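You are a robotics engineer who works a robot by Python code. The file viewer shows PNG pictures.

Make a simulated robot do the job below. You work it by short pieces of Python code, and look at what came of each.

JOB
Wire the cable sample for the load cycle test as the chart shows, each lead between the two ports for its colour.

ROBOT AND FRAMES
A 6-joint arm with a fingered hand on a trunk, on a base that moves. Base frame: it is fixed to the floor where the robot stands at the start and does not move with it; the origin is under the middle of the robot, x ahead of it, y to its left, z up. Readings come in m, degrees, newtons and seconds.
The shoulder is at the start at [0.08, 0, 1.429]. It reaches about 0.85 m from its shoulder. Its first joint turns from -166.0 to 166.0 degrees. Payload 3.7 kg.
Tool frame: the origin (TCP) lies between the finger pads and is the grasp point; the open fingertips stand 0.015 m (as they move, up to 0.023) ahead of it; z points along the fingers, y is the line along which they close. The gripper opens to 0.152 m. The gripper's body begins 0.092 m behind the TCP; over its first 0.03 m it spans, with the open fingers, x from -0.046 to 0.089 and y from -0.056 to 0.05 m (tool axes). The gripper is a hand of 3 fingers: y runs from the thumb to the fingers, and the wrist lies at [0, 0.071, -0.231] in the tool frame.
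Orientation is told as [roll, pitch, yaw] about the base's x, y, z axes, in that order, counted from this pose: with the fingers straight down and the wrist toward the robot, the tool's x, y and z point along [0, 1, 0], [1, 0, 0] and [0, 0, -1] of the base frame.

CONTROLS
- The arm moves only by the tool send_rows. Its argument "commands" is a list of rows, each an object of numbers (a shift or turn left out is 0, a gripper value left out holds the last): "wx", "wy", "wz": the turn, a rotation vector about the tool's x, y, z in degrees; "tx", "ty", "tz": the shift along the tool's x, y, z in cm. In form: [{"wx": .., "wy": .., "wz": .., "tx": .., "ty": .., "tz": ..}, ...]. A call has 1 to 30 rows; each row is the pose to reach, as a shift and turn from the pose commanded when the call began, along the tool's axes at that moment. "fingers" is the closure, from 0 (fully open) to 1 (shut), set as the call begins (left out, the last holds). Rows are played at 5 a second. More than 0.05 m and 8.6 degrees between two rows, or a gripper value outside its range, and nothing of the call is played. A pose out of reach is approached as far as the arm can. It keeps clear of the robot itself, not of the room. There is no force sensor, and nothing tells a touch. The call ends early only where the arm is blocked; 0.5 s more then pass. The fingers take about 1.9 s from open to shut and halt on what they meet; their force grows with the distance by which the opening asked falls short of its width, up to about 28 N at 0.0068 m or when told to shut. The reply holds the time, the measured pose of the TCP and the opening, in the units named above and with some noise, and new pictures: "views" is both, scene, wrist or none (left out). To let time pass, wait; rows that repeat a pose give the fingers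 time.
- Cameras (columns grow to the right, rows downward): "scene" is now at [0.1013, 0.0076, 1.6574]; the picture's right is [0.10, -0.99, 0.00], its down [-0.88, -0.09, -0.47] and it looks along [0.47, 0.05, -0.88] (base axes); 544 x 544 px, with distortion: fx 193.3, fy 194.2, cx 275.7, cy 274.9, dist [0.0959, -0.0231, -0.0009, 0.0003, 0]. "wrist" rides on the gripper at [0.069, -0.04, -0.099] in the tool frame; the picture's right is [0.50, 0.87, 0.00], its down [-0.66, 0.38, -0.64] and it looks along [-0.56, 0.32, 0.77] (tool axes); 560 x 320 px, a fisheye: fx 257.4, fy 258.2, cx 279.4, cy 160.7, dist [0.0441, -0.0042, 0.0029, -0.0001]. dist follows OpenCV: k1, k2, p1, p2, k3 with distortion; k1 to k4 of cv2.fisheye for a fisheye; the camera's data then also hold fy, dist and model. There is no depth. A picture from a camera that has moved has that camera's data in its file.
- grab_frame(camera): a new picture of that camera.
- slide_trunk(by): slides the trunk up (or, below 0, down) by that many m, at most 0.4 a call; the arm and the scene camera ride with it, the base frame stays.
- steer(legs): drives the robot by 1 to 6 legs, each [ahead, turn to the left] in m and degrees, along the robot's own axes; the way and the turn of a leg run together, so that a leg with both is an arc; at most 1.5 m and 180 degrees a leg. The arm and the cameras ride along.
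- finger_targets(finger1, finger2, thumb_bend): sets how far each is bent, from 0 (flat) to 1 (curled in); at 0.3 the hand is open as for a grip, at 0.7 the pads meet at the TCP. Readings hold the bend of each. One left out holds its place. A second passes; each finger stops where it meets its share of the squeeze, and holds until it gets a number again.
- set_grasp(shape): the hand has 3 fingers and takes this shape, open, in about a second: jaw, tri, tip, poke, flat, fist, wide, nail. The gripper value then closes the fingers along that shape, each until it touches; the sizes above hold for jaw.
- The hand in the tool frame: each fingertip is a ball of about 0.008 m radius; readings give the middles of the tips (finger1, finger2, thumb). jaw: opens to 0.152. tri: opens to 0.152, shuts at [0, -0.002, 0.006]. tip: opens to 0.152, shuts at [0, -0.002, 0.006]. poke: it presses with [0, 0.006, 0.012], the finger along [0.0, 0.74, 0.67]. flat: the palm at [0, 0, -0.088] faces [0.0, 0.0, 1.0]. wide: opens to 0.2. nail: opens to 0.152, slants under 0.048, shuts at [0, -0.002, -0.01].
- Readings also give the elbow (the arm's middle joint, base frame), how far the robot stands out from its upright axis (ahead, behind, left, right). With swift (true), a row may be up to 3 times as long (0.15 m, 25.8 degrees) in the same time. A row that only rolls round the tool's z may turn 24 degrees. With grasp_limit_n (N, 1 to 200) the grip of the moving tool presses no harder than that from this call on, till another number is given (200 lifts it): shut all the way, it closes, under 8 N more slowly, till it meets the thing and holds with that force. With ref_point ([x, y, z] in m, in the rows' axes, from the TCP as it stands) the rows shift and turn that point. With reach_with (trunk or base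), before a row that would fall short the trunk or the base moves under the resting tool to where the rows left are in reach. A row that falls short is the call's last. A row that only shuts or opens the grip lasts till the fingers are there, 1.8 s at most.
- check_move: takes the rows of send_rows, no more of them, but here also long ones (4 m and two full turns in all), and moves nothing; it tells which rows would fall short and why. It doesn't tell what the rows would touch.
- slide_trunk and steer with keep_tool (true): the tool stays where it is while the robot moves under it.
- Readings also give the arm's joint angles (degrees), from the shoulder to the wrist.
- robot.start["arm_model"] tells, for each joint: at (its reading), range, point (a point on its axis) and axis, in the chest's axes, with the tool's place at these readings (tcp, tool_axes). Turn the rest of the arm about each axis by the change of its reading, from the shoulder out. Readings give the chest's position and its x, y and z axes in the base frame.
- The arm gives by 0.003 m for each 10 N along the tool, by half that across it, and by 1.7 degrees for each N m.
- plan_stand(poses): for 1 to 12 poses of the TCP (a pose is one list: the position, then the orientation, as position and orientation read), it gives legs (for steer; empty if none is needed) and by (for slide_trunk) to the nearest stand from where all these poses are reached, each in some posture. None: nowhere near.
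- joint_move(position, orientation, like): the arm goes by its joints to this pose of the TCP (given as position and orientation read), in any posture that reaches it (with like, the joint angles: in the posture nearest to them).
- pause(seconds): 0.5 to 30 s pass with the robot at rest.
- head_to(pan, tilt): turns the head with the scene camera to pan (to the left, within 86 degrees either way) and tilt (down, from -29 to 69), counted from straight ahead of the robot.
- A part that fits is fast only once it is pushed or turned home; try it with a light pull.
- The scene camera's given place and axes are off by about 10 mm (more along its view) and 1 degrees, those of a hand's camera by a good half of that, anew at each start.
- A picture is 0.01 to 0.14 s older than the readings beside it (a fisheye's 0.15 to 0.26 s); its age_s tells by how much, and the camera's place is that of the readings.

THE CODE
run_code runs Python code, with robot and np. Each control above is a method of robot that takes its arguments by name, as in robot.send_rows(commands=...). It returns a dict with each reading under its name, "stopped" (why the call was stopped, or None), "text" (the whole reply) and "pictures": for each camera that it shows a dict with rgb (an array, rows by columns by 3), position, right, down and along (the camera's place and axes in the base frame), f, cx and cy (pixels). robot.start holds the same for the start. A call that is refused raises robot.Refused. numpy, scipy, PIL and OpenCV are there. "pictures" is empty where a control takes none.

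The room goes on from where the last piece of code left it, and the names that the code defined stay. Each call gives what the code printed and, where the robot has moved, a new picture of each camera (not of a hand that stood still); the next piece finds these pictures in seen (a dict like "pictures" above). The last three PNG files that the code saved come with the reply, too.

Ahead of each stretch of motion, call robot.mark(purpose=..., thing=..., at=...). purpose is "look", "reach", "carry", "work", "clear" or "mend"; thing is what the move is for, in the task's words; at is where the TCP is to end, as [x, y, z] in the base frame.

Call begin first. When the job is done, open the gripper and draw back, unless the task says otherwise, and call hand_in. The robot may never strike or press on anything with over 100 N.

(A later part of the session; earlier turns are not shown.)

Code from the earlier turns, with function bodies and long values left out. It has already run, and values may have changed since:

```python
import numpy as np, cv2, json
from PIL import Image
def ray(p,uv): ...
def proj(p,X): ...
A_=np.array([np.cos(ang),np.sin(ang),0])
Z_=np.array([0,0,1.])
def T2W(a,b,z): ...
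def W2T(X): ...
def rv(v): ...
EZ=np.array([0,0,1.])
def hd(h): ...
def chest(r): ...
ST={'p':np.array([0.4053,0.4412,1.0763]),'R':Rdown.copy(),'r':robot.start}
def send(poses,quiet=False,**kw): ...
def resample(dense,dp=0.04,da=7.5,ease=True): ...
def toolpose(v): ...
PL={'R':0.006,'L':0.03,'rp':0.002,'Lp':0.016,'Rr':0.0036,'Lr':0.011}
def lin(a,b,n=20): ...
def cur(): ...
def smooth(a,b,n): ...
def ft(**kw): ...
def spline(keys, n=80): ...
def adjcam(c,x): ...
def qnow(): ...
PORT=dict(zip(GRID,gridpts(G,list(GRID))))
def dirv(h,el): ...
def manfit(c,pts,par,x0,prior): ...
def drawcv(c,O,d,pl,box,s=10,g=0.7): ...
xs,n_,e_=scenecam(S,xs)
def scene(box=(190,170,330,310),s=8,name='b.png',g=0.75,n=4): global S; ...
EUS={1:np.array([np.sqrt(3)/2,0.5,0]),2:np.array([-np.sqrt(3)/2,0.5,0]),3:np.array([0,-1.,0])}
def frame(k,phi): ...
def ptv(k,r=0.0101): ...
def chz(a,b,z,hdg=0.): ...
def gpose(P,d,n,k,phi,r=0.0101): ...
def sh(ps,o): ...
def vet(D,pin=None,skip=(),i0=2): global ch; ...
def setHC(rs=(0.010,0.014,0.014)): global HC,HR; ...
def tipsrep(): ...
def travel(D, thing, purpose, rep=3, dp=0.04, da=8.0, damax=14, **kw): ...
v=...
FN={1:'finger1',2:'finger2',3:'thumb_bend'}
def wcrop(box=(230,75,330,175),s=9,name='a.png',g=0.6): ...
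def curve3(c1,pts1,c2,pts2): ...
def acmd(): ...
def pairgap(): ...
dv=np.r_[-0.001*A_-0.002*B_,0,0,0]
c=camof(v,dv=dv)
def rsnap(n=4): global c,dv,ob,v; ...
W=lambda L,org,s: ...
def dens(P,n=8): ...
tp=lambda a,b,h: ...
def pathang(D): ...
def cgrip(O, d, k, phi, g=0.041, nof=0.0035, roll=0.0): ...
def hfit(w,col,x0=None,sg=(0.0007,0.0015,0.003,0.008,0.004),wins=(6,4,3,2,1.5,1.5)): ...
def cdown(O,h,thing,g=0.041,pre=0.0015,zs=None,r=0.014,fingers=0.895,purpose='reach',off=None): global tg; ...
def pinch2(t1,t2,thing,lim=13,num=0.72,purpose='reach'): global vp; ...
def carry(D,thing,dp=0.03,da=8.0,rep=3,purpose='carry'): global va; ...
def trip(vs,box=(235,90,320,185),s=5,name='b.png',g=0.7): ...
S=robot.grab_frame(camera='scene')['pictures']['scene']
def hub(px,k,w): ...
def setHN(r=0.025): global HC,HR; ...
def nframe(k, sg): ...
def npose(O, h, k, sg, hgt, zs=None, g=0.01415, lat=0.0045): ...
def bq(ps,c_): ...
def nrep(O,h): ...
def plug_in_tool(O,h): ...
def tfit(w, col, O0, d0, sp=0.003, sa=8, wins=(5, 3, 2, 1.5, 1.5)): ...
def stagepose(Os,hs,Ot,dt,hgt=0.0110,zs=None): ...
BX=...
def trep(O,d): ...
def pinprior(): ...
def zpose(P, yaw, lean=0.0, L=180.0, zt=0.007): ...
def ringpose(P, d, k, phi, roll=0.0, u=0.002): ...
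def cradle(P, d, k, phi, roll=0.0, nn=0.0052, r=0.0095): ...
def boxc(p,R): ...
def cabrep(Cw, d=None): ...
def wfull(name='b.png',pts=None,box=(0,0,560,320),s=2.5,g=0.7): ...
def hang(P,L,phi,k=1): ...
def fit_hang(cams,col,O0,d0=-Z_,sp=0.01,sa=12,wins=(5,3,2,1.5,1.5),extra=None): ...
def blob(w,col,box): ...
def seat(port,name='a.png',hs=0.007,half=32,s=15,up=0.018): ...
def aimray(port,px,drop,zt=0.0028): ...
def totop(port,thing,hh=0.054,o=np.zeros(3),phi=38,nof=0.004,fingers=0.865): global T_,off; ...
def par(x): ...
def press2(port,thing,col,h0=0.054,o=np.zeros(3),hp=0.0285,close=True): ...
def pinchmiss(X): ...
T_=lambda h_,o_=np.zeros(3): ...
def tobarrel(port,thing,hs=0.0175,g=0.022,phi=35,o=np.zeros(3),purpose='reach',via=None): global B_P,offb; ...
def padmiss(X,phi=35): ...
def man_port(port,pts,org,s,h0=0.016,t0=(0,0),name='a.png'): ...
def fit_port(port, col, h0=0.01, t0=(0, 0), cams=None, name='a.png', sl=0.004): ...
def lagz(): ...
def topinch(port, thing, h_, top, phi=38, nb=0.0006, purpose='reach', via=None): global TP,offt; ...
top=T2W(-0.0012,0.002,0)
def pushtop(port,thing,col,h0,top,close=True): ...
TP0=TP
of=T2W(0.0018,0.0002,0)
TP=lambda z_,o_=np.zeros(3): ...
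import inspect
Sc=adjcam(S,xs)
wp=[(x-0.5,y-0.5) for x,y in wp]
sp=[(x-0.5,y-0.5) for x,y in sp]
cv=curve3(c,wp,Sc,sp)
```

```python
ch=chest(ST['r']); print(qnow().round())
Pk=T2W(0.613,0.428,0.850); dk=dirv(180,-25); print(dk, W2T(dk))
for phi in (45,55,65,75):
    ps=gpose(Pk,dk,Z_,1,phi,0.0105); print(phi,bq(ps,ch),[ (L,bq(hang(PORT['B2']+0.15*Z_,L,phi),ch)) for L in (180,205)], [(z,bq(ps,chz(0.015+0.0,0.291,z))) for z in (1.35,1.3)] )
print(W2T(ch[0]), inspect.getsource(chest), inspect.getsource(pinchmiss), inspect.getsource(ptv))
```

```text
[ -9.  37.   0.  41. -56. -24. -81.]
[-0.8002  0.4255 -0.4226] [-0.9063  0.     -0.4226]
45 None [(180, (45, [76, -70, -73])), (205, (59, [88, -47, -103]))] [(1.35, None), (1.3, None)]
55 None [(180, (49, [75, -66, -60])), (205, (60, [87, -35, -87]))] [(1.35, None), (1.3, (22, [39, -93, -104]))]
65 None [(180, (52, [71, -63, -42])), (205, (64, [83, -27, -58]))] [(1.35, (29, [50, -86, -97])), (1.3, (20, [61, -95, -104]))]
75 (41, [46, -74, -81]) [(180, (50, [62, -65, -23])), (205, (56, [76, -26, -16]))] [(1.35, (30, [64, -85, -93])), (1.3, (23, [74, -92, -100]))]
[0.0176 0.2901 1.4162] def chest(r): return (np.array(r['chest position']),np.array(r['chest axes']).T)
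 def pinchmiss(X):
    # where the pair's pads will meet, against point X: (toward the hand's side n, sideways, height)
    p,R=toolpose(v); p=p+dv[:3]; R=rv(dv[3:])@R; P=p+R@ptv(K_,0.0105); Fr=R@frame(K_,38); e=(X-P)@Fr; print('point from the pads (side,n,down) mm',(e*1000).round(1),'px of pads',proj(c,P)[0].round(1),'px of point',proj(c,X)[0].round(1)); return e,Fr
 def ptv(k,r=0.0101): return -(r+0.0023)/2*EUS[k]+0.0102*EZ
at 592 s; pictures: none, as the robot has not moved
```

```python
K_=1; setHC((0.018,0.018,0.018))
p0,R0_=cur(); a0=(p0-0.002*Z_,R0_); a1=(p0+0.035*hd(200)+0.022*Z_,R0_)
tgk=gpose(Pk,dk,Z_,1,73,0.0105); hv=(tgk[0]+0.04*Z_,tgk[1]); print(bq(hv,ch),bq(tgk,ch))
mid=lin(a1,hv,3)[1]; mid=(mid[0]+0.025*Z_,mid[1]); D=spline([a1,mid,hv]); vet([a0]+D)
robot.mark(purpose='clear',thing='green plug seated in A3',at=a1[0].tolist())
send([a0],quiet=True); send([a0,a0]+smooth(a0,a1,3)+[a1],fingers=0.865); rsnap(3); v1,c1=v,c; wfull('a.png')
```

```text
(34, [56, -81, -90]) (41, [43, -74, -82])
q end [-24.  34.   0.  56. -44. -81. -90.] margin 33.5 min|q6| 23.0 {'table': (58, 0, 80), 'box': (28, 12, 75), 'chart': (73, 14, 2), 'plugs': (27, 12, 2)}
t 594.1 stopped None tcp [0.7174 0.3735 0.9383] err mm [-2.5  0.6  1.1] rot [-0.1 -0.   0.1] q [-8.4, 26.9, 0.0, 64.6, -37.4, -32.6, -102.8] w 0.0221 bend [0.65, 0.64, 0.64] chz 1.4154
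rings {'SCREEN': 24, 'B1': 23, 'B3': 30, 'B4': 36, 'A1': 24, 'A2': 16, 'A3': 27, 'A4': 36, 'OUT-': 7, 'OUT+': 12} dv [-0.1 -1.8  0.9] [0.3  0.02 0.15] med 0.15 actual-cmd [-1.5 -0.9  2.6]
at 594 s; pictures: scene, wrist, a.png
```

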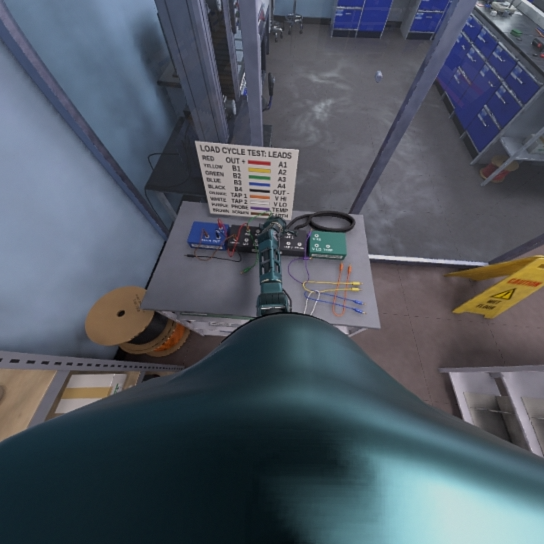

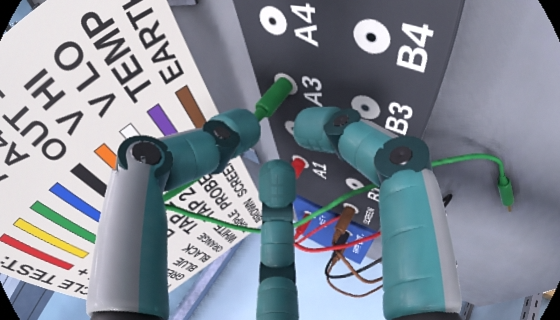

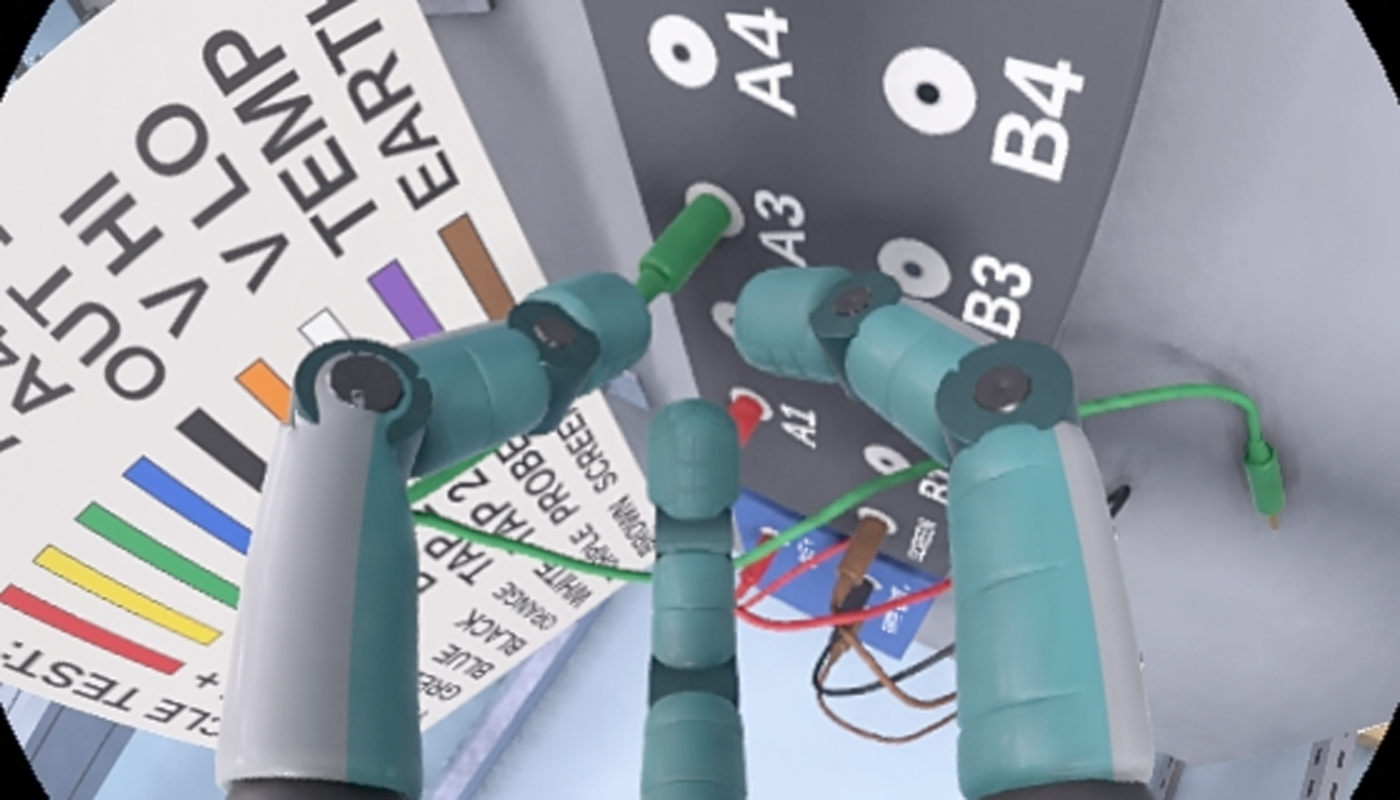

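```python
mid=lin(cur(),hv,3)[1]; mid=(mid[0]+0.028*Z_,mid[1]); D=spline([cur(),mid,hv]); vet(D)
travel(D,'green lead near its free plug','reach',rep=2,dp=0.03); rsnap(4); v2,c2=v,c; wfull('a.png',pts=[Pk]); scene((210,200,300,290),10,'b.png')
```

```text
q end [-24.  35.   0.  56. -44. -81. -90.] margin 33.8 min|q6| 32.0 {'table': (58, 0, 79), 'box': (28, 12, 76), 'chart': (74, 14, 2), 'plugs': (28, 12, 2)}
t 596.0 stopped None tcp [0.6016 0.4299 0.901 ] err mm [-3.6  1.9  1.8] rot [ 0.1 -0.  -0.1] q [-24.3, 34.0, 0.0, 57.6, -43.6, -82.1, -90.3] w 0.0221 bend [0.65, 0.64, 0.64] chz 1.4154
rings {'SCREEN': 12, 'B1': 36, 'B2': 8, 'B3': 23, 'B4': 36, 'TAP2': 20, 'A1': 15, 'A3': 25, 'A4': 36, 'TAP1': 29, 'OUT-': 16, 'EARTH': 27} dv [ 1.6 -1.4  1.5] [ 0.16 -0.18  0.14] med 0.13 actual-cmd [-1.5  0.   3.8]
at 596 s; pictures: scene, wrist, a.png, b.png
```

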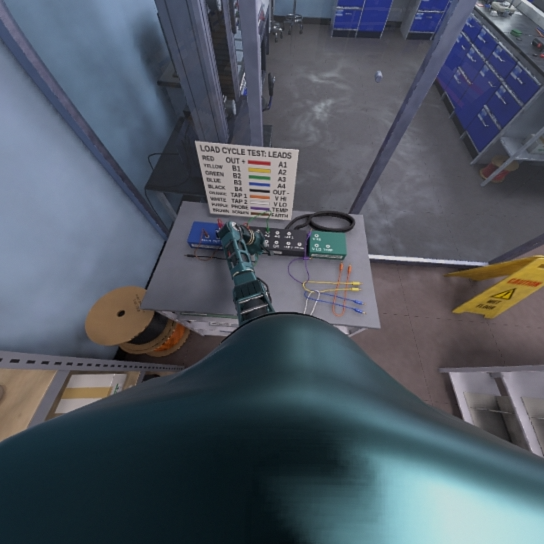

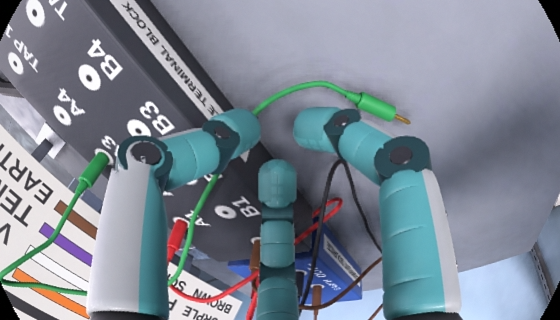

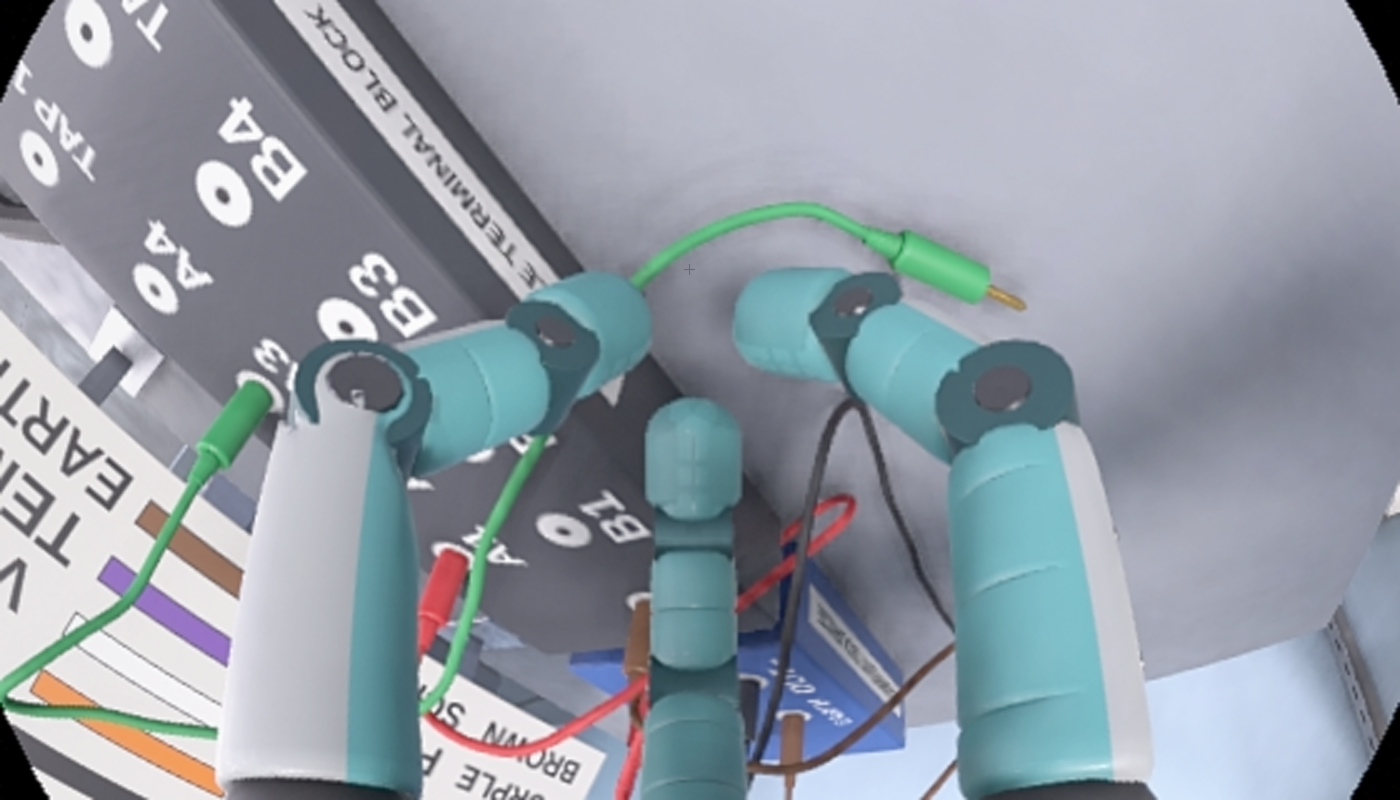

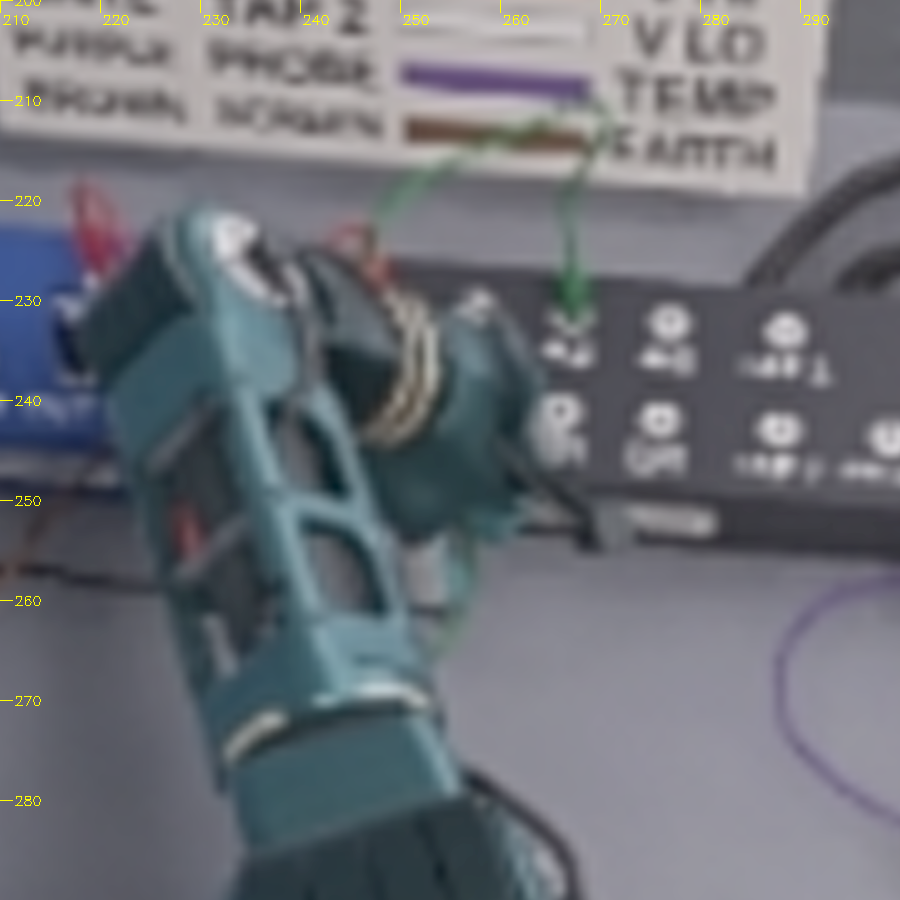

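```python
W2=lambda L,s=2.5,org=(0,0):[(org[0]+(x+0.5)/s-0.5,org[1]+(y+0.5)/s-0.5) for x,y in L]
p2=W2([(1022,305),(985,285),(897,250),(865,233),(830,215),(800,209),(760,214),(720,228),(690,243),(660,263),(638,282),(540,438),(515,490),(485,550),(470,610),(450,670)])
p1=W2([(1275,527),(1272,510),(1260,455),(1252,425),(1250,408),(1235,396),(1200,391),(1150,397),(1110,405),(1082,409),(940,466),(880,482),(830,510),(790,538),(740,562),(650,578)])
sp=W([(460,612),(490,592),(510,583),(527,565),(535,540),(533,500),(522,465),(510,430),(495,400),(487,370),(500,345),(540,322),(590,305)],(150,150),5)
print(np.c_[curve3(c2,p2,c1,p1),curve3(c2,p2,Sc,sp)].round(3))
```

```text
[[0.509 0.688 0.59  0.024 0.543 0.415 0.921 0.036]
 [0.536 0.595 0.675 0.017 0.547 0.417 0.913 0.034]
 [0.564 0.458 0.828 0.047 0.565 0.466 0.815 0.001]
 [0.571 0.452 0.823 0.066 0.566 0.429 0.864 0.008]
 [0.579 0.443 0.822 0.047 0.579 0.444 0.82  0.004]
 [0.584 0.433 0.831 0.067 0.588 0.444 0.809 0.009]
 [0.588 0.42  0.854 0.113 0.594 0.43  0.832 0.039]
 [0.589 0.407 0.882 0.235 0.605 0.427 0.836 0.043]
 [0.611 0.424 0.844 0.338 0.612 0.425 0.843 0.022]
 [0.619 0.423 0.85  0.485 0.621 0.425 0.845 0.02 ]
 [0.625 0.423 0.855 0.793 0.629 0.427 0.847 0.009]
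 [0.664 0.441 0.88  0.041 0.657 0.436 0.887 0.015]
 [0.677 0.448 0.89  0.298 0.666 0.441 0.898 0.044]
 [0.694 0.458 0.901 0.353 0.681 0.449 0.909 0.017]
 [0.705 0.468 0.914 0.717 0.683 0.453 0.925 0.026]
 [0.719 0.478 0.929 0.593 0.701 0.465 0.936 0.015]]
at 596 s; pictures: none, as the robot has not moved
```

```python
Cg=np.array([T2W(*x) for x in [(0.564,0.460,0.826),(0.579,0.444,0.823),(0.594,0.431,0.832),(0.605,0.427,0.838),(0.612,0.425,0.843),(0.621,0.424,0.847),(0.629,0.425,0.852),(0.660,0.438,0.883)]])
Pk=T2W(0.612,0.425,0.843); dk=dirv(177,-27); off=acmd()
def pinchpose(P,d,phi,k=1,zt=0.0085,ut=-0.0064,roll=0.):
    d=d/np.linalg.norm(d); n=Z_-d*d[2]; n/=np.linalg.norm(n); n=rv(np.radians(roll)*d)@n; R=np.array([np.cross(n,d),n,d]).T@frame(k,phi).T
    return P-R@(ut*EUS[k]+zt*EZ),R
tg=sh(pinchpose(Pk,dk,73),off); D=spline([cur(),(tg[0]+0.018*Z_,tg[1]),tg]); vet(D)
robot.mark(purpose='reach',thing='green lead near its free plug',at=tg[0].tolist()); send(resample(D,dp=0.014,da=5)+[tg]*2); rsnap(4); cabrep(Cg); wfull('a.png',pts=dens(Cg)[::40],box=(200,60,400,200),s=6)
```

```text
q end [-24.  38.   0.  37. -48. -71. -75.] margin 33.8 min|q6| 71.0 {'table': (5, 0, 78), 'box': (14, 9, 68), 'chart': (184, 18, 2), 'plugs': (83, 10, 28)}
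t 597.4 stopped None tcp [0.6015 0.4261 0.8466] err mm [-4.2  0.7  0.2] rot [0.2 0.2 0.3] q [-24.4, 36.5, 0.0, 40.4, -46.9, -72.5, -76.5] w 0.0221 bend [0.65, 0.64, 0.64] chz 1.4154
rings {'SCREEN': 12, 'B1': 36, 'B2': 18, 'B3': 17, 'B4': 36, 'A1': 4, 'A3': 27, 'A4': 36, 'OUT-': 9} dv [ 1.1 -1.5  1.8] [ 0.18 -0.13  0.03] med 0.12 actual-cmd [-2.4 -0.3  3.4]
cable from pair middle: side 0.4 above -1.4 | tip heights over table [20.8 25.2 26. ] dist [np.float64(12.9), np.float64(16.1), np.float64(17.1)]
at 598 s; pictures: scene, wrist, a.png
```

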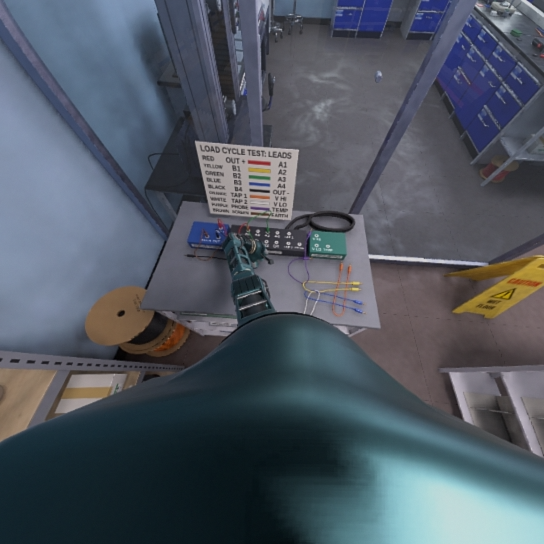

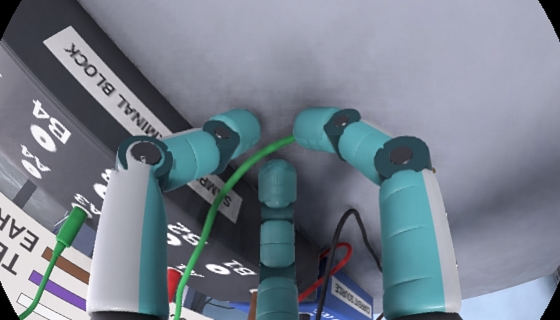

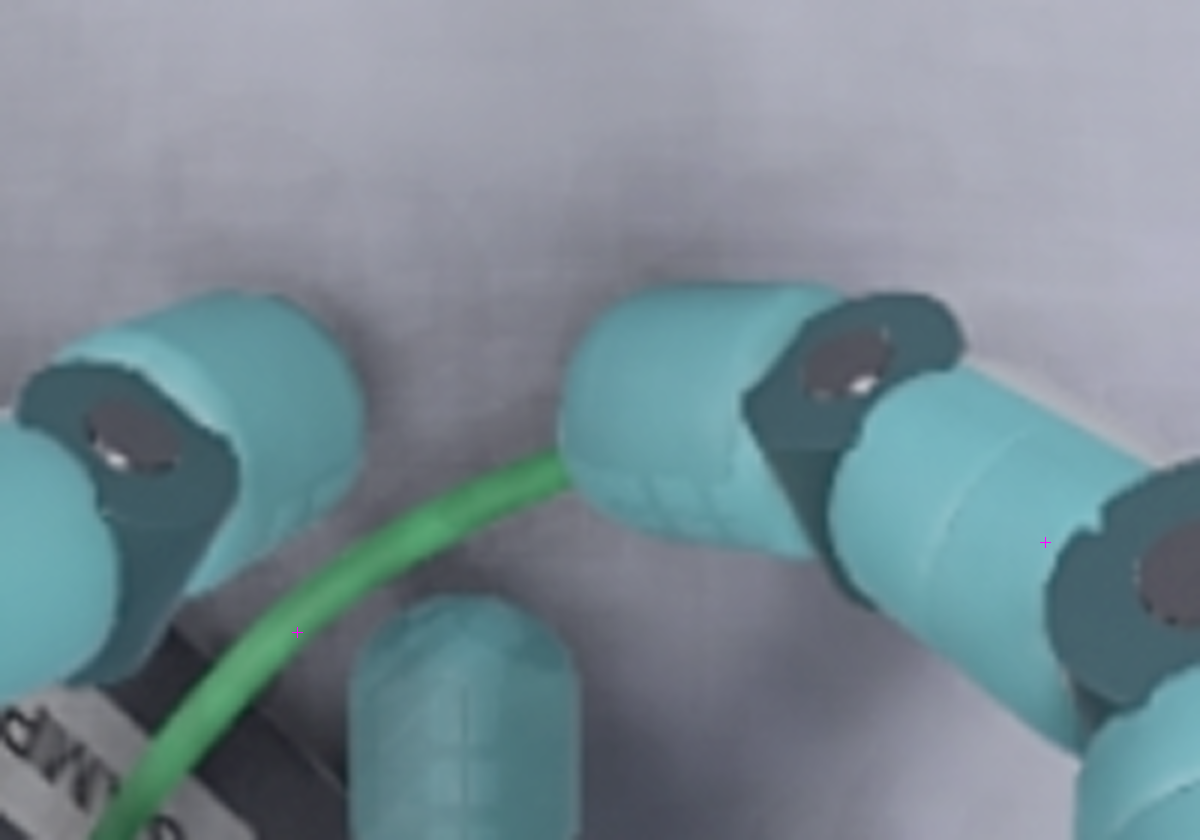

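```python
def pinch(th=0.0152):
    ft(**{FN[j]:0.705 for j in (1,2,3) if j!=K_}); tipsrep(); return pairgap()>th
robot.mark(purpose='reach',thing='green lead near its free plug',at=cur()[0].tolist()); ok=pinch(); rsnap(3); wcrop()
hg=hang(PORT['B2']+0.143*Z_,195,65); 
D=spline([cur(),(cur()[0]+0.07*Z_-0.01*A_,lin(cur(),hg,5)[1][1]),(hg[0]-0.07*A_-0.008*Z_,lin(cur(),hg,5)[3][1]),hg]); vet(D); print(ok)
```

```text
t 598.4 stopped None tcp [0.602  0.4262 0.847 ] err mm [-3.8  0.8  0.6] rot [0.2 0.2 0.4] q [-24.4, 36.6, 0.0, 40.4, -46.9, -72.5, -76.6] w 0.0105 bend [0.65, 0.68, 0.69] chz 1.4154
tips r,z [(0.0183, 0.0061), (0.0105, 0.0072), (0.0096, 0.007)]
tips [[16.2, 8.6, 6.1], [-9.3, 4.9, 7.2], [0.0, -9.6, 7.0]] gap 17.2
rings {'SCREEN': 11, 'B1': 36, 'B3': 36, 'B4': 36, 'A1': 5, 'A3': 27, 'A4': 36, 'OUT-': 4} dv [ 1.1 -1.5  2.1] [ 0.16 -0.1   0.02] med 0.11 actual-cmd [-2.  -0.2  3.8]
q end [-22.  16.   0.  79. -82. -41. -48.] margin 34.9 min|q6| 41.0 {'table': (10, 0, 2), 'box': (17, 9, 2), 'chart': (108, 12, 79), 'plugs': (85, 10, 2)}
True
at 598 s; pictures: scene, wrist, a.png
```

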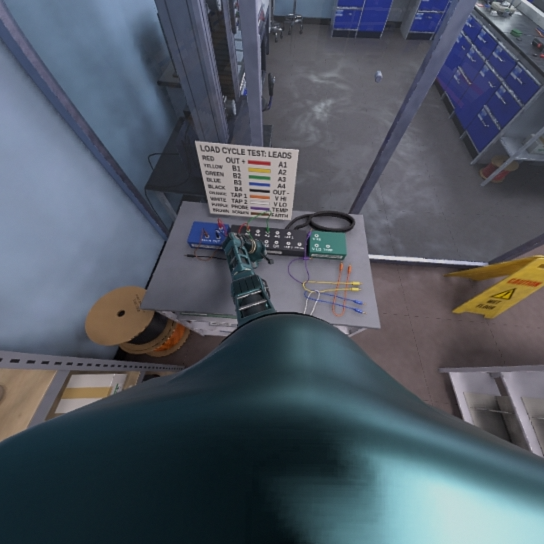

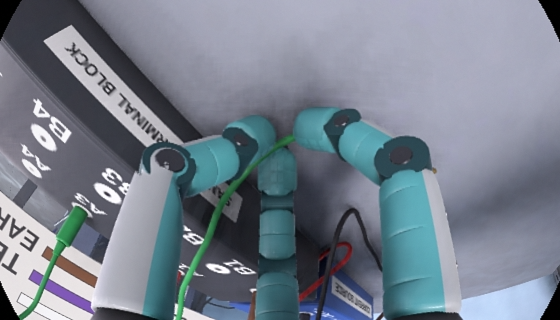

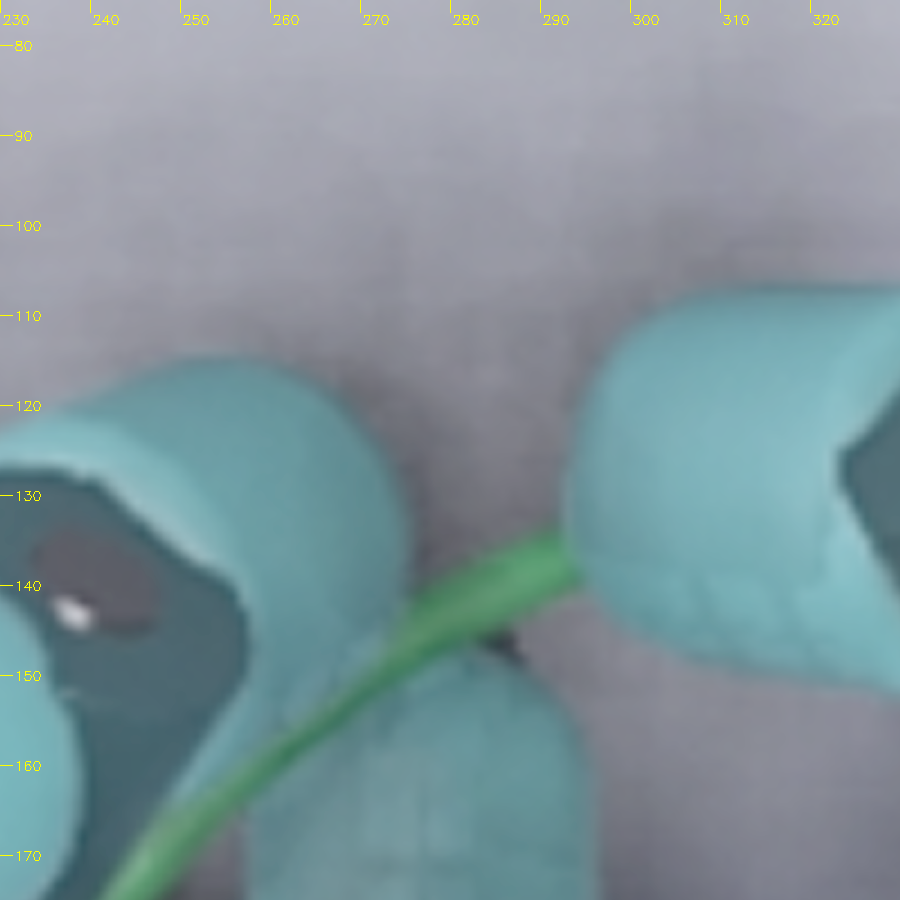

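```python
travel(D,'free green plug to B2','carry',rep=6,dp=0.022,da=5); tipsrep(); rsnap(4); wfull('a.png',pts=[PORT['B2']]); scene((210,190,300,280),10,'b.png')
```

```text
t 602.5 stopped None tcp [0.6875 0.4389 1.0201] err mm [-3.3  2.8  1.1] rot [-0.1  0.1  0. ] q [-22.2, 15.7, 0.0, 79.6, -81.1, -41.7, -48.5] w 0.0101 bend [0.65, 0.68, 0.69] chz 1.4154
tips [[16.2, 8.6, 6.1], [-9.3, 4.9, 7.2], [0.0, -9.6, 7.0]] gap 17.2
rings {'SCREEN': 28, 'B1': 36, 'B2': 36, 'A1': 26, 'A2': 14, 'OUT-': 16, 'OUT+': 7} dv [-0.8 -1.  -1.1] [ 0.23 -0.03  0.31] med 0.1 actual-cmd [-4.3  0.1  1. ]
at 603 s; pictures: scene, wrist, a.png, b.png
```

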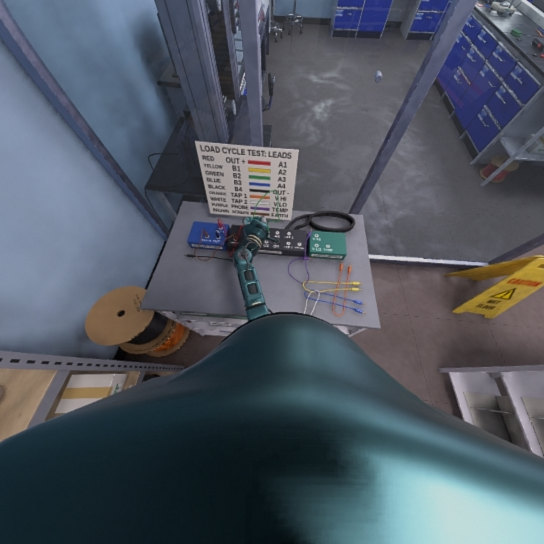

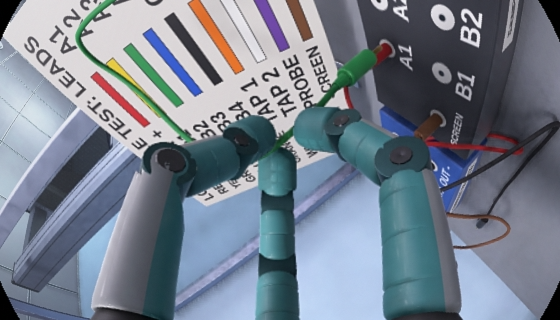

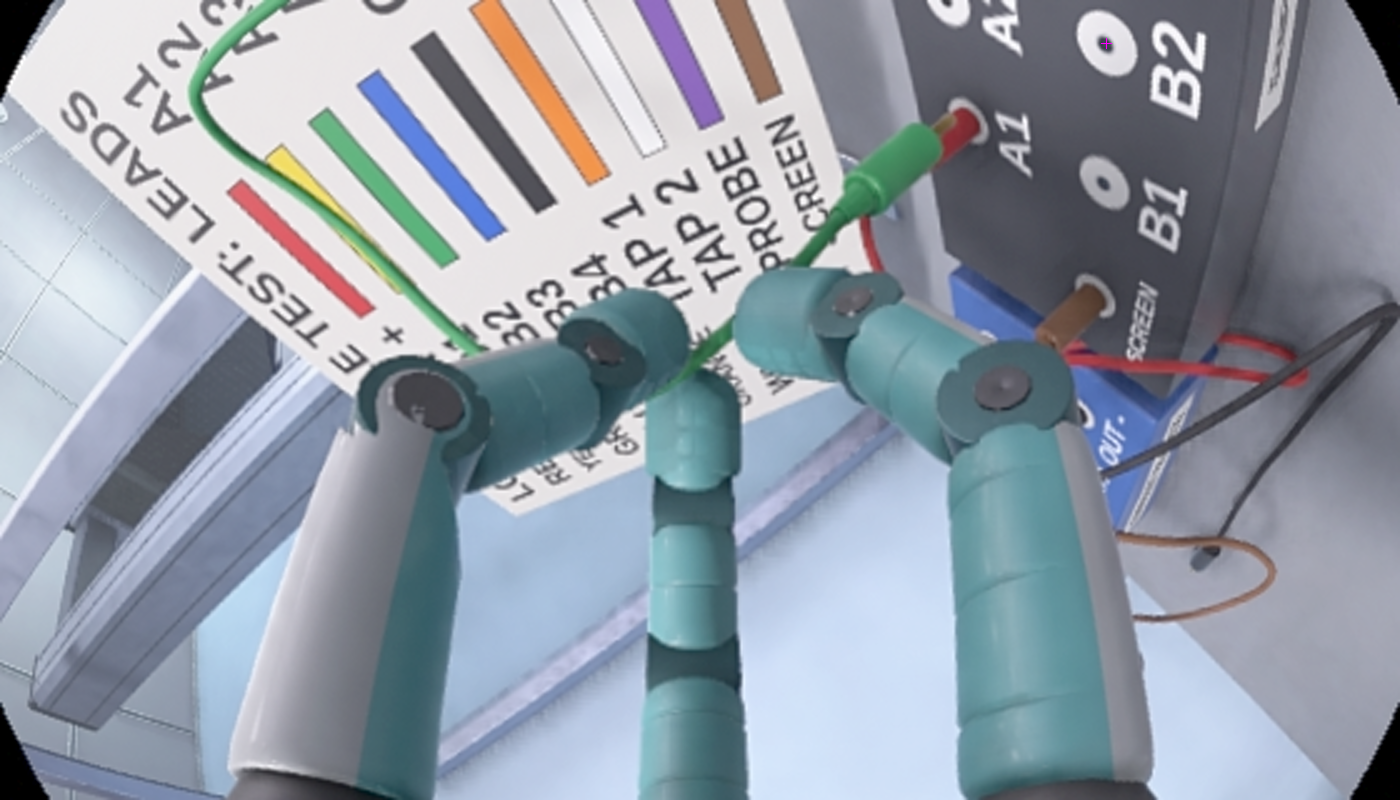

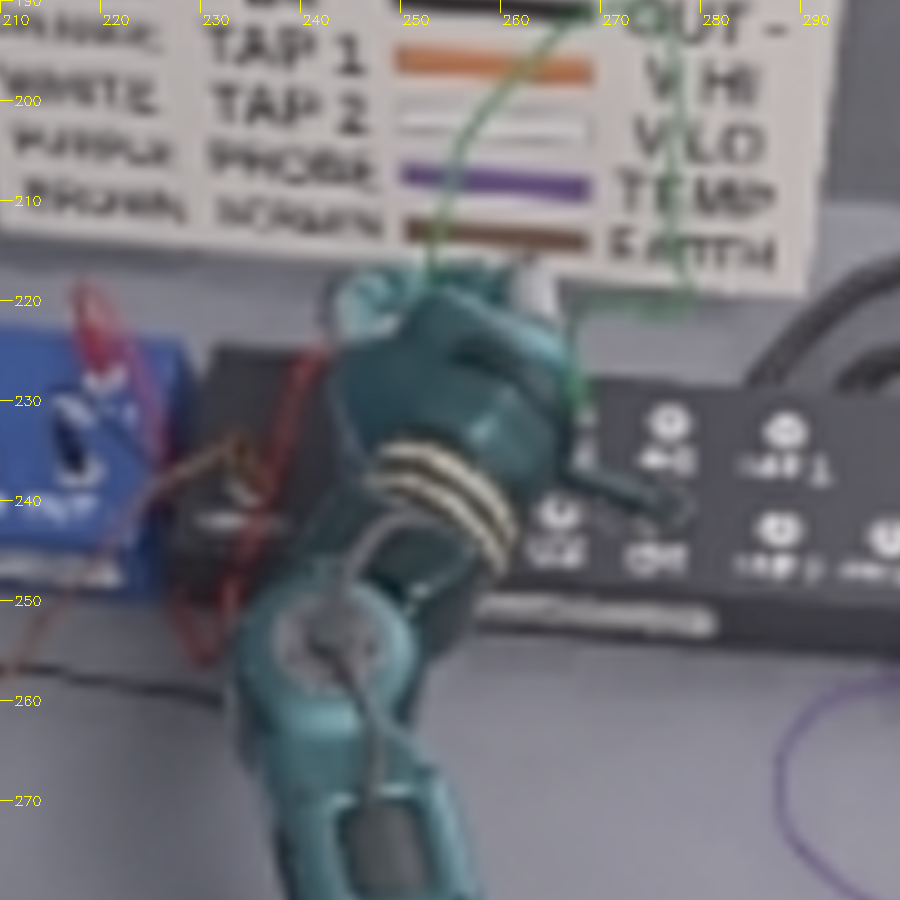

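```python
print(PL)
rsnap(4); wcrop((310,25,400,115),11,'a.png',0.7)
```

```text
{'R': 0.0062, 'L': 0.0283, 'rp': 0.002, 'Lp': 0.018, 'Rr': 0.0036, 'Lr': 0.01, 'Re': 0.0029}
rings {'SCREEN': 28, 'B1': 36, 'B2': 36, 'A1': 26, 'A2': 14, 'OUT-': 16, 'OUT+': 7} dv [-0.8 -1.  -1.1] [ 0.23 -0.03  0.31] med 0.1 actual-cmd [-4.3  0.1  1. ]
at 603 s; pictures: a.png
```

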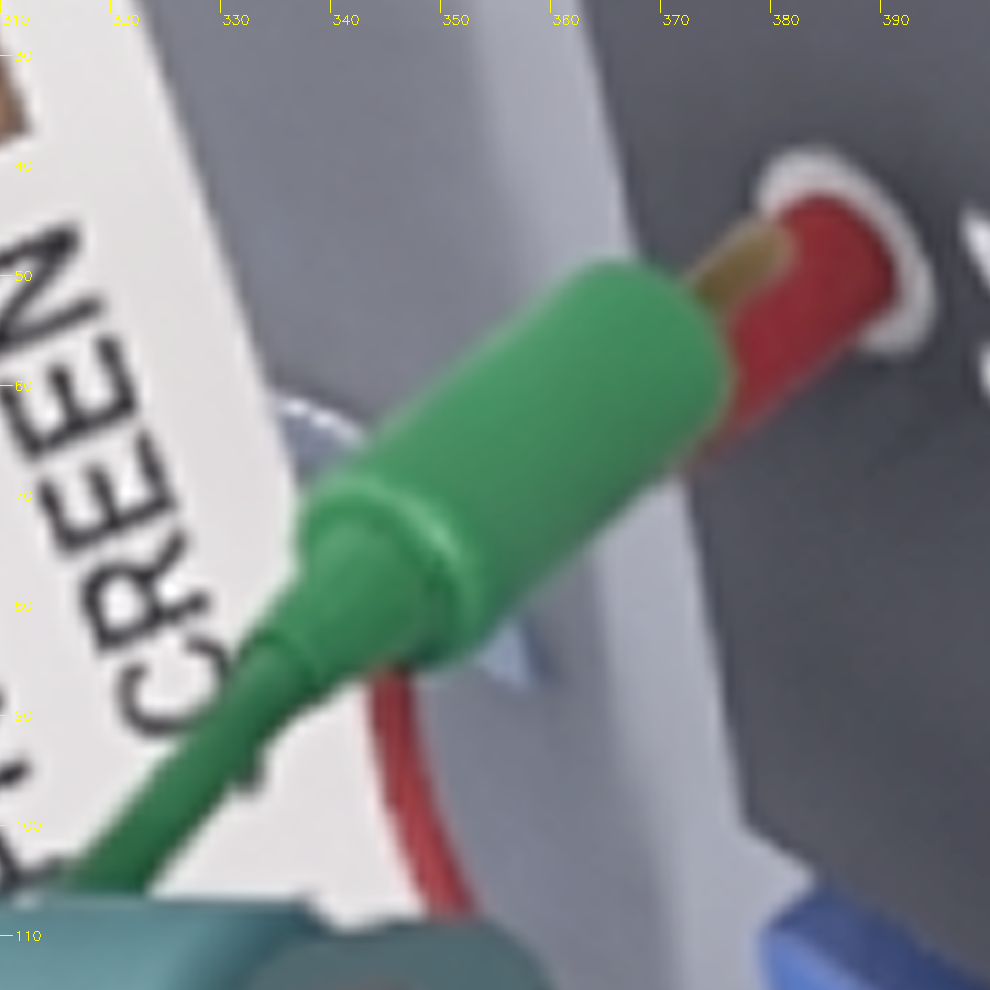

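```python
def pinchpt():
    p,R=toolpose(v); return p+dv[:3]+R@(-0.0055*EUS[K_]+0.009*EZ)
def hanginit(ball,relief,Lc):
    # first guess from the ball and relief-end pixels; Lc: pinch to shoulder
    Pp=pinchpt(); r_=ray(c,np.array([ball,relief],float)); r_/=np.linalg.norm(r_,axis=1)[:,None]; ts=np.linspace(0.08,0.35,600); out=[]
    for r1,L_ in zip(r_,(Lc+0.016,Lc-0.0383)):
        X=c['position']+ts[:,None]*r1; e=np.linalg.norm(X-Pp,axis=1); i0=e.argmin(); out.append(X[i0+np.abs(e[i0:]-L_).argmin()])
    d=out[0]-out[1]; print('len',round(np.linalg.norm(d)*1000,1),'(54.3)'); d/=np.linalg.norm(d); return out[0]-0.016*d,d
bx=(310,25); ball=W([(770,247)],bx,11)[0]; rel=W([(285,665)],bx,11)[0]
O,d=hanginit(ball,rel,0.093); print(W2T(O-pinchpt()),np.degrees(W2T(d)[:2]))
O,d,inf=fit_hang([c],'green',O,d); print(W2T(O-pinchpt()),np.linalg.norm(O-pinchpt()))
Image.fromarray(drawcv(c,O,d,PL,np.array([310,25,400,115]),11)).save('a.png')
```

```text
len 54.7 (54.3)
[ 0.0196  0.0076 -0.0906] [15.2514 10.6027]
hang fit O [0.7223 0.4521 0.9246] tilt [6.5 3.1] sd [1.3 0.3 0.8 1.  0.9] 48 0.43
[ 0.0256  0.0132 -0.0966] 0.10076890069998697
at 603 s; pictures: a.png
```

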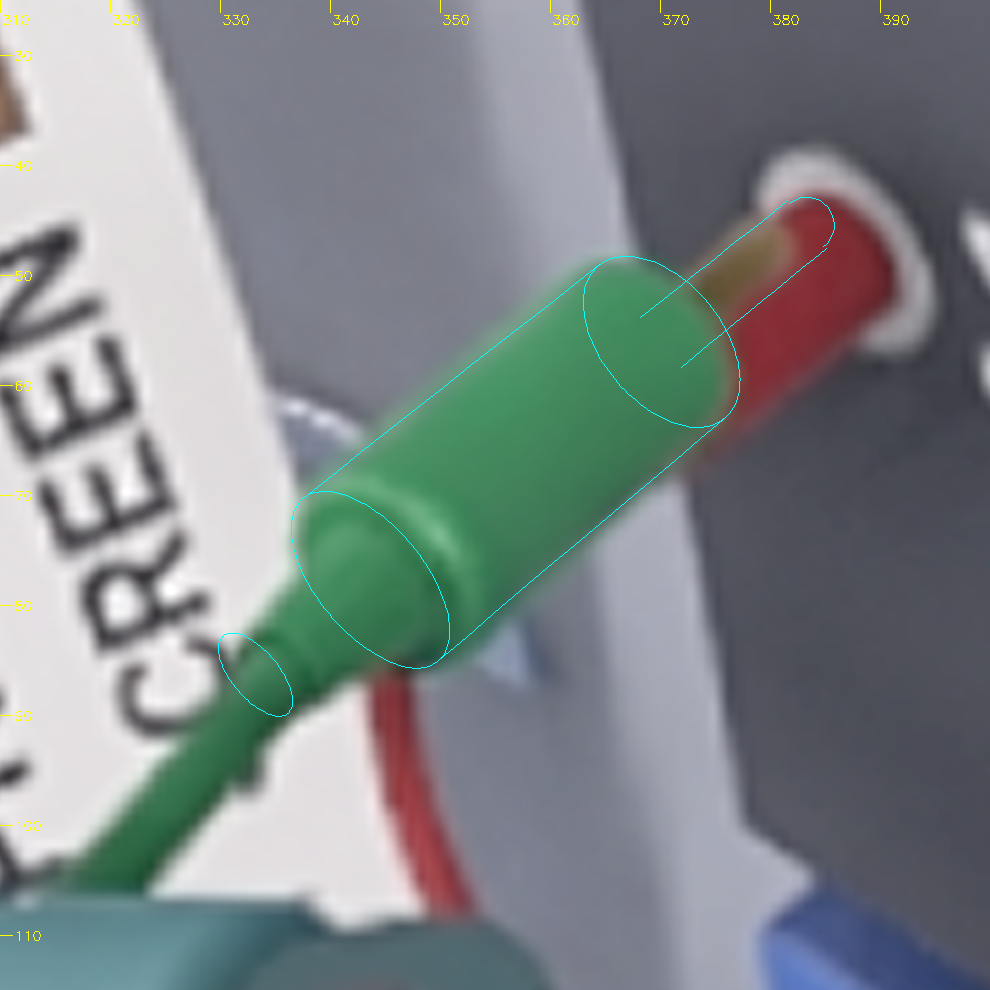

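```python
def man_hang(pts,org,s,O0,d0,Lc=None,sl=0.004):
    P={k:[(org[0]+q[0]/s,org[1]+q[1]/s) for q in pts[k]] for k in pts}; t0=W2T(d0); t0=t0[:2]/-t0[2]; Pp=pinchpt()
    def par(x):
        d=T2W(x[3]*10+t0[0],x[4]*10+t0[1],-1.); return O0+x[:3],d/np.linalg.norm(d),PL
    x=manfit(c,P,par,np.zeros(5),lambda x:np.r_[x[:3]/0.02,x[3:]*10/0.5,[] if Lc is None else (np.linalg.norm(par(x)[0]-Pp)-Lc)/sl]); O,d,_=par(x)
    print('O',W2T(O).round(4),'from pinch',W2T(O-Pp).round(4),round(np.linalg.norm(O-Pp),4),'tilt',np.degrees(W2T(d)[:2]).round(1))
    u=proj(c,O-0.012*d)[0].round().astype(int); Image.fromarray(drawcv(c,O,d,PL,np.array([u[0]-45,max(0,u[1]-45),u[0]+45,max(0,u[1]-45)+90]),9)).save('a.png'); return O,d
O,d=hanginit(ball,rel,0.093)
O,d=man_hang({'side':[(350,470),(430,395),(510,328),(555,285),(500,620),(570,560),(650,490),(700,440)],'front':[(610,258),(670,275),(715,320),(730,380)],'back':[(298,550),(310,503),(370,480),(430,510),(472,570),(480,625),(430,668)],'pin':[(700,268),(735,238),(725,305),(765,280)],'apex':[(775,220),(793,240)],'rel':[(255,635),(290,645),(318,690)]},bx,11,O,d,0.093)
```

```text
len 54.7 (54.3)
manfit [ 3.6  0.8 -1.8 -2.2 -4. ] sd [1.2 0.3 0.8 0.8 0.8] rms 0.45
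O [0.7191 0.4489 0.9288] from pinch [ 0.0224  0.01   -0.0923] 0.0955 tilt [14.2  8.5]
at 603 s; pictures: a.png
```

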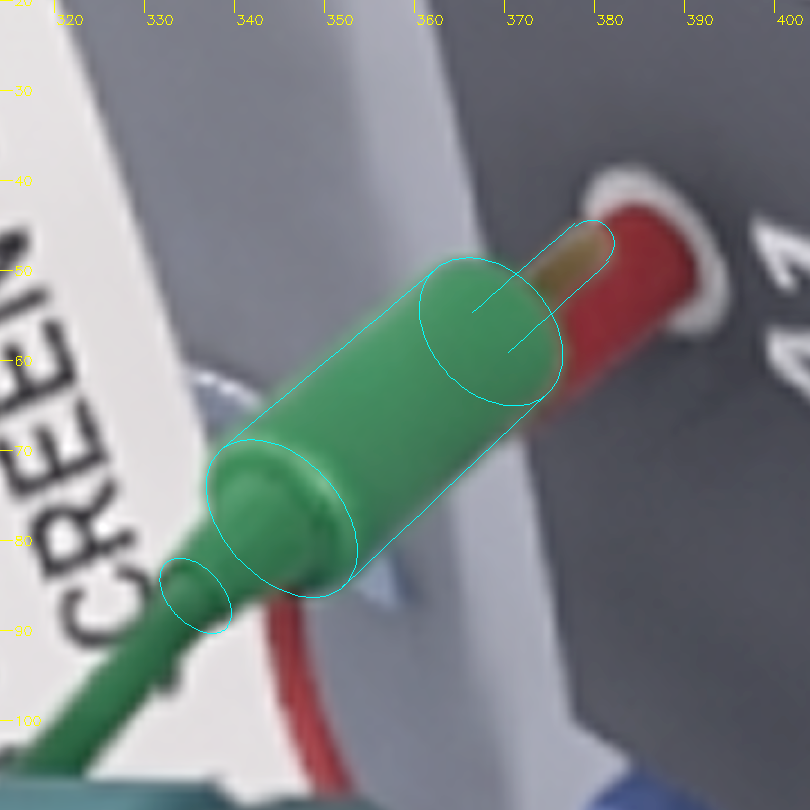

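```python
def upright(port,O,d,gain=1.1,hb=0.018,back=0.008):
    # turn about the pinch so that the plug hangs straight; ball hb over the ring and a little toward the camera
    Pp=pinchpt(); w=np.cross(d,-Z_); w=w/np.linalg.norm(w)*np.arccos(-d[2]); Rw=rv(gain*w); X=rv(w)@(O+0.016*d-Pp); pc,Rc=v['cmd']; pt=Rc.T@(Pp-acmd()-pc)
    e=c['position']-Pp; e[2]=0; e/=np.linalg.norm(e); Pn=PORT[port]+hb*Z_+back*e-X-acmd(); Rn=Rw@Rc; return Pn-Rn@pt,Rn
tg=upright('B2',O,d); D=lin(cur(),tg,20); vet(D)
robot.mark(purpose='carry',thing='free green plug to B2',at=tg[0].tolist()); send(smooth(cur(),tg,7)+[tg]*5); rsnap(4)
def hangcrop(port,half=45,s=11):
    global BX
    u=proj(c,PORT[port]+0.03*Z_)[0].round().astype(int); BX=(u[0]-half,max(0,u[1]-half)); wcrop((*BX,BX[0]+2*half,BX[1]+2*half),s,'a.png',0.7); print(BX)
hangcrop('B2')
```

```text
q end [-22.  21.   0.  81. -61. -50. -81.] margin 65.1 min|q6| 41.0 {'table': (150, 2, 19), 'box': (97, 2, 19), 'chart': (108, 12, 2), 'plugs': (99, 0, 16)}
t 605.0 stopped None tcp [0.6851 0.4338 1.0045] err mm [-2.1  0.4  0.9] rot [ 0.2 -0.  -0.1] q [-22.4, 20.5, 0.0, 81.8, -60.3, -50.1, -81.6] w 0.0101 bend [0.65, 0.68, 0.69] chz 1.4154
rings {'B1': 36, 'B2': 36, 'A1': 12, 'A2': 36, 'EARTH': 7, 'OUT+': 6} dv [-1.7 -0.  -0.2] [0.15 0.02 0.2 ] med 0.1 actual-cmd [-3.3 -0.6  2.9]
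(np.int64(320), np.int64(16))
at 605 s; pictures: scene, wrist, a.png
```

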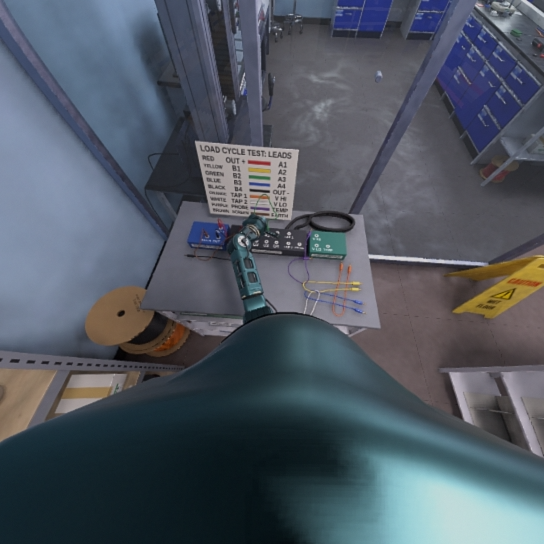

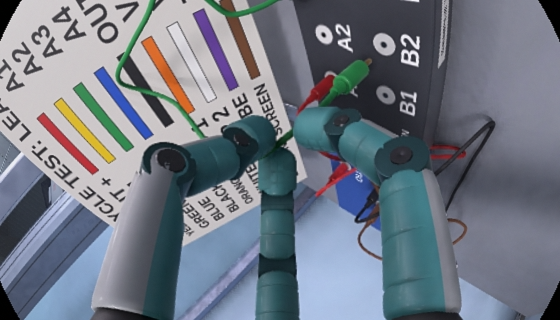

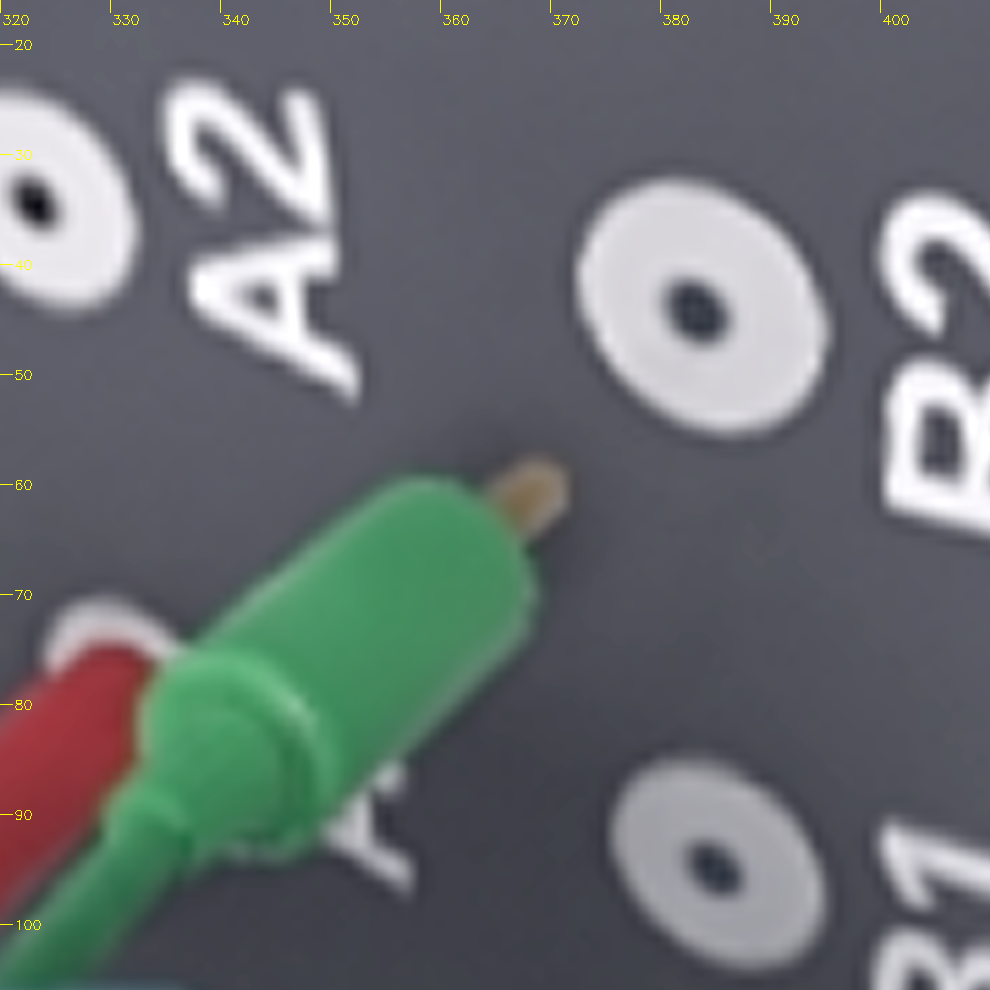

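```python
ball=W([(545,485)],BX,11)[0]; rel=W([(148,833)],BX,11)[0]; O,d=hanginit(ball,rel,0.0955); print(np.degrees(W2T(d)[:2]))
O,d=man_hang({'side':[(220,622),(300,553),(360,500),(370,775),(440,710),(510,645)],'front':[(420,477),(480,497),(525,550),(537,595)],'back':[(138,720),(160,670),(220,650),(290,685),(332,760),(325,820),(290,855)],'pin':[(495,483),(535,535)],'apex':[(545,458),(567,482)],'rel':[(120,795),(160,800),(190,850)]},BX,11,O,d,0.0955)
```

```text
len 54.7 (54.3)
[5.4693 7.476 ]
manfit [-4.7 -1.9  5.7  2.3  1.5] sd [1.1 0.4 1.2 0.7 0.7] rms 0.27
O [0.6943 0.4367 0.9146] from pinch [ 0.0004  0.0012 -0.0898] 0.0898 tilt [6.7 8.3]
at 605 s; pictures: a.png
```

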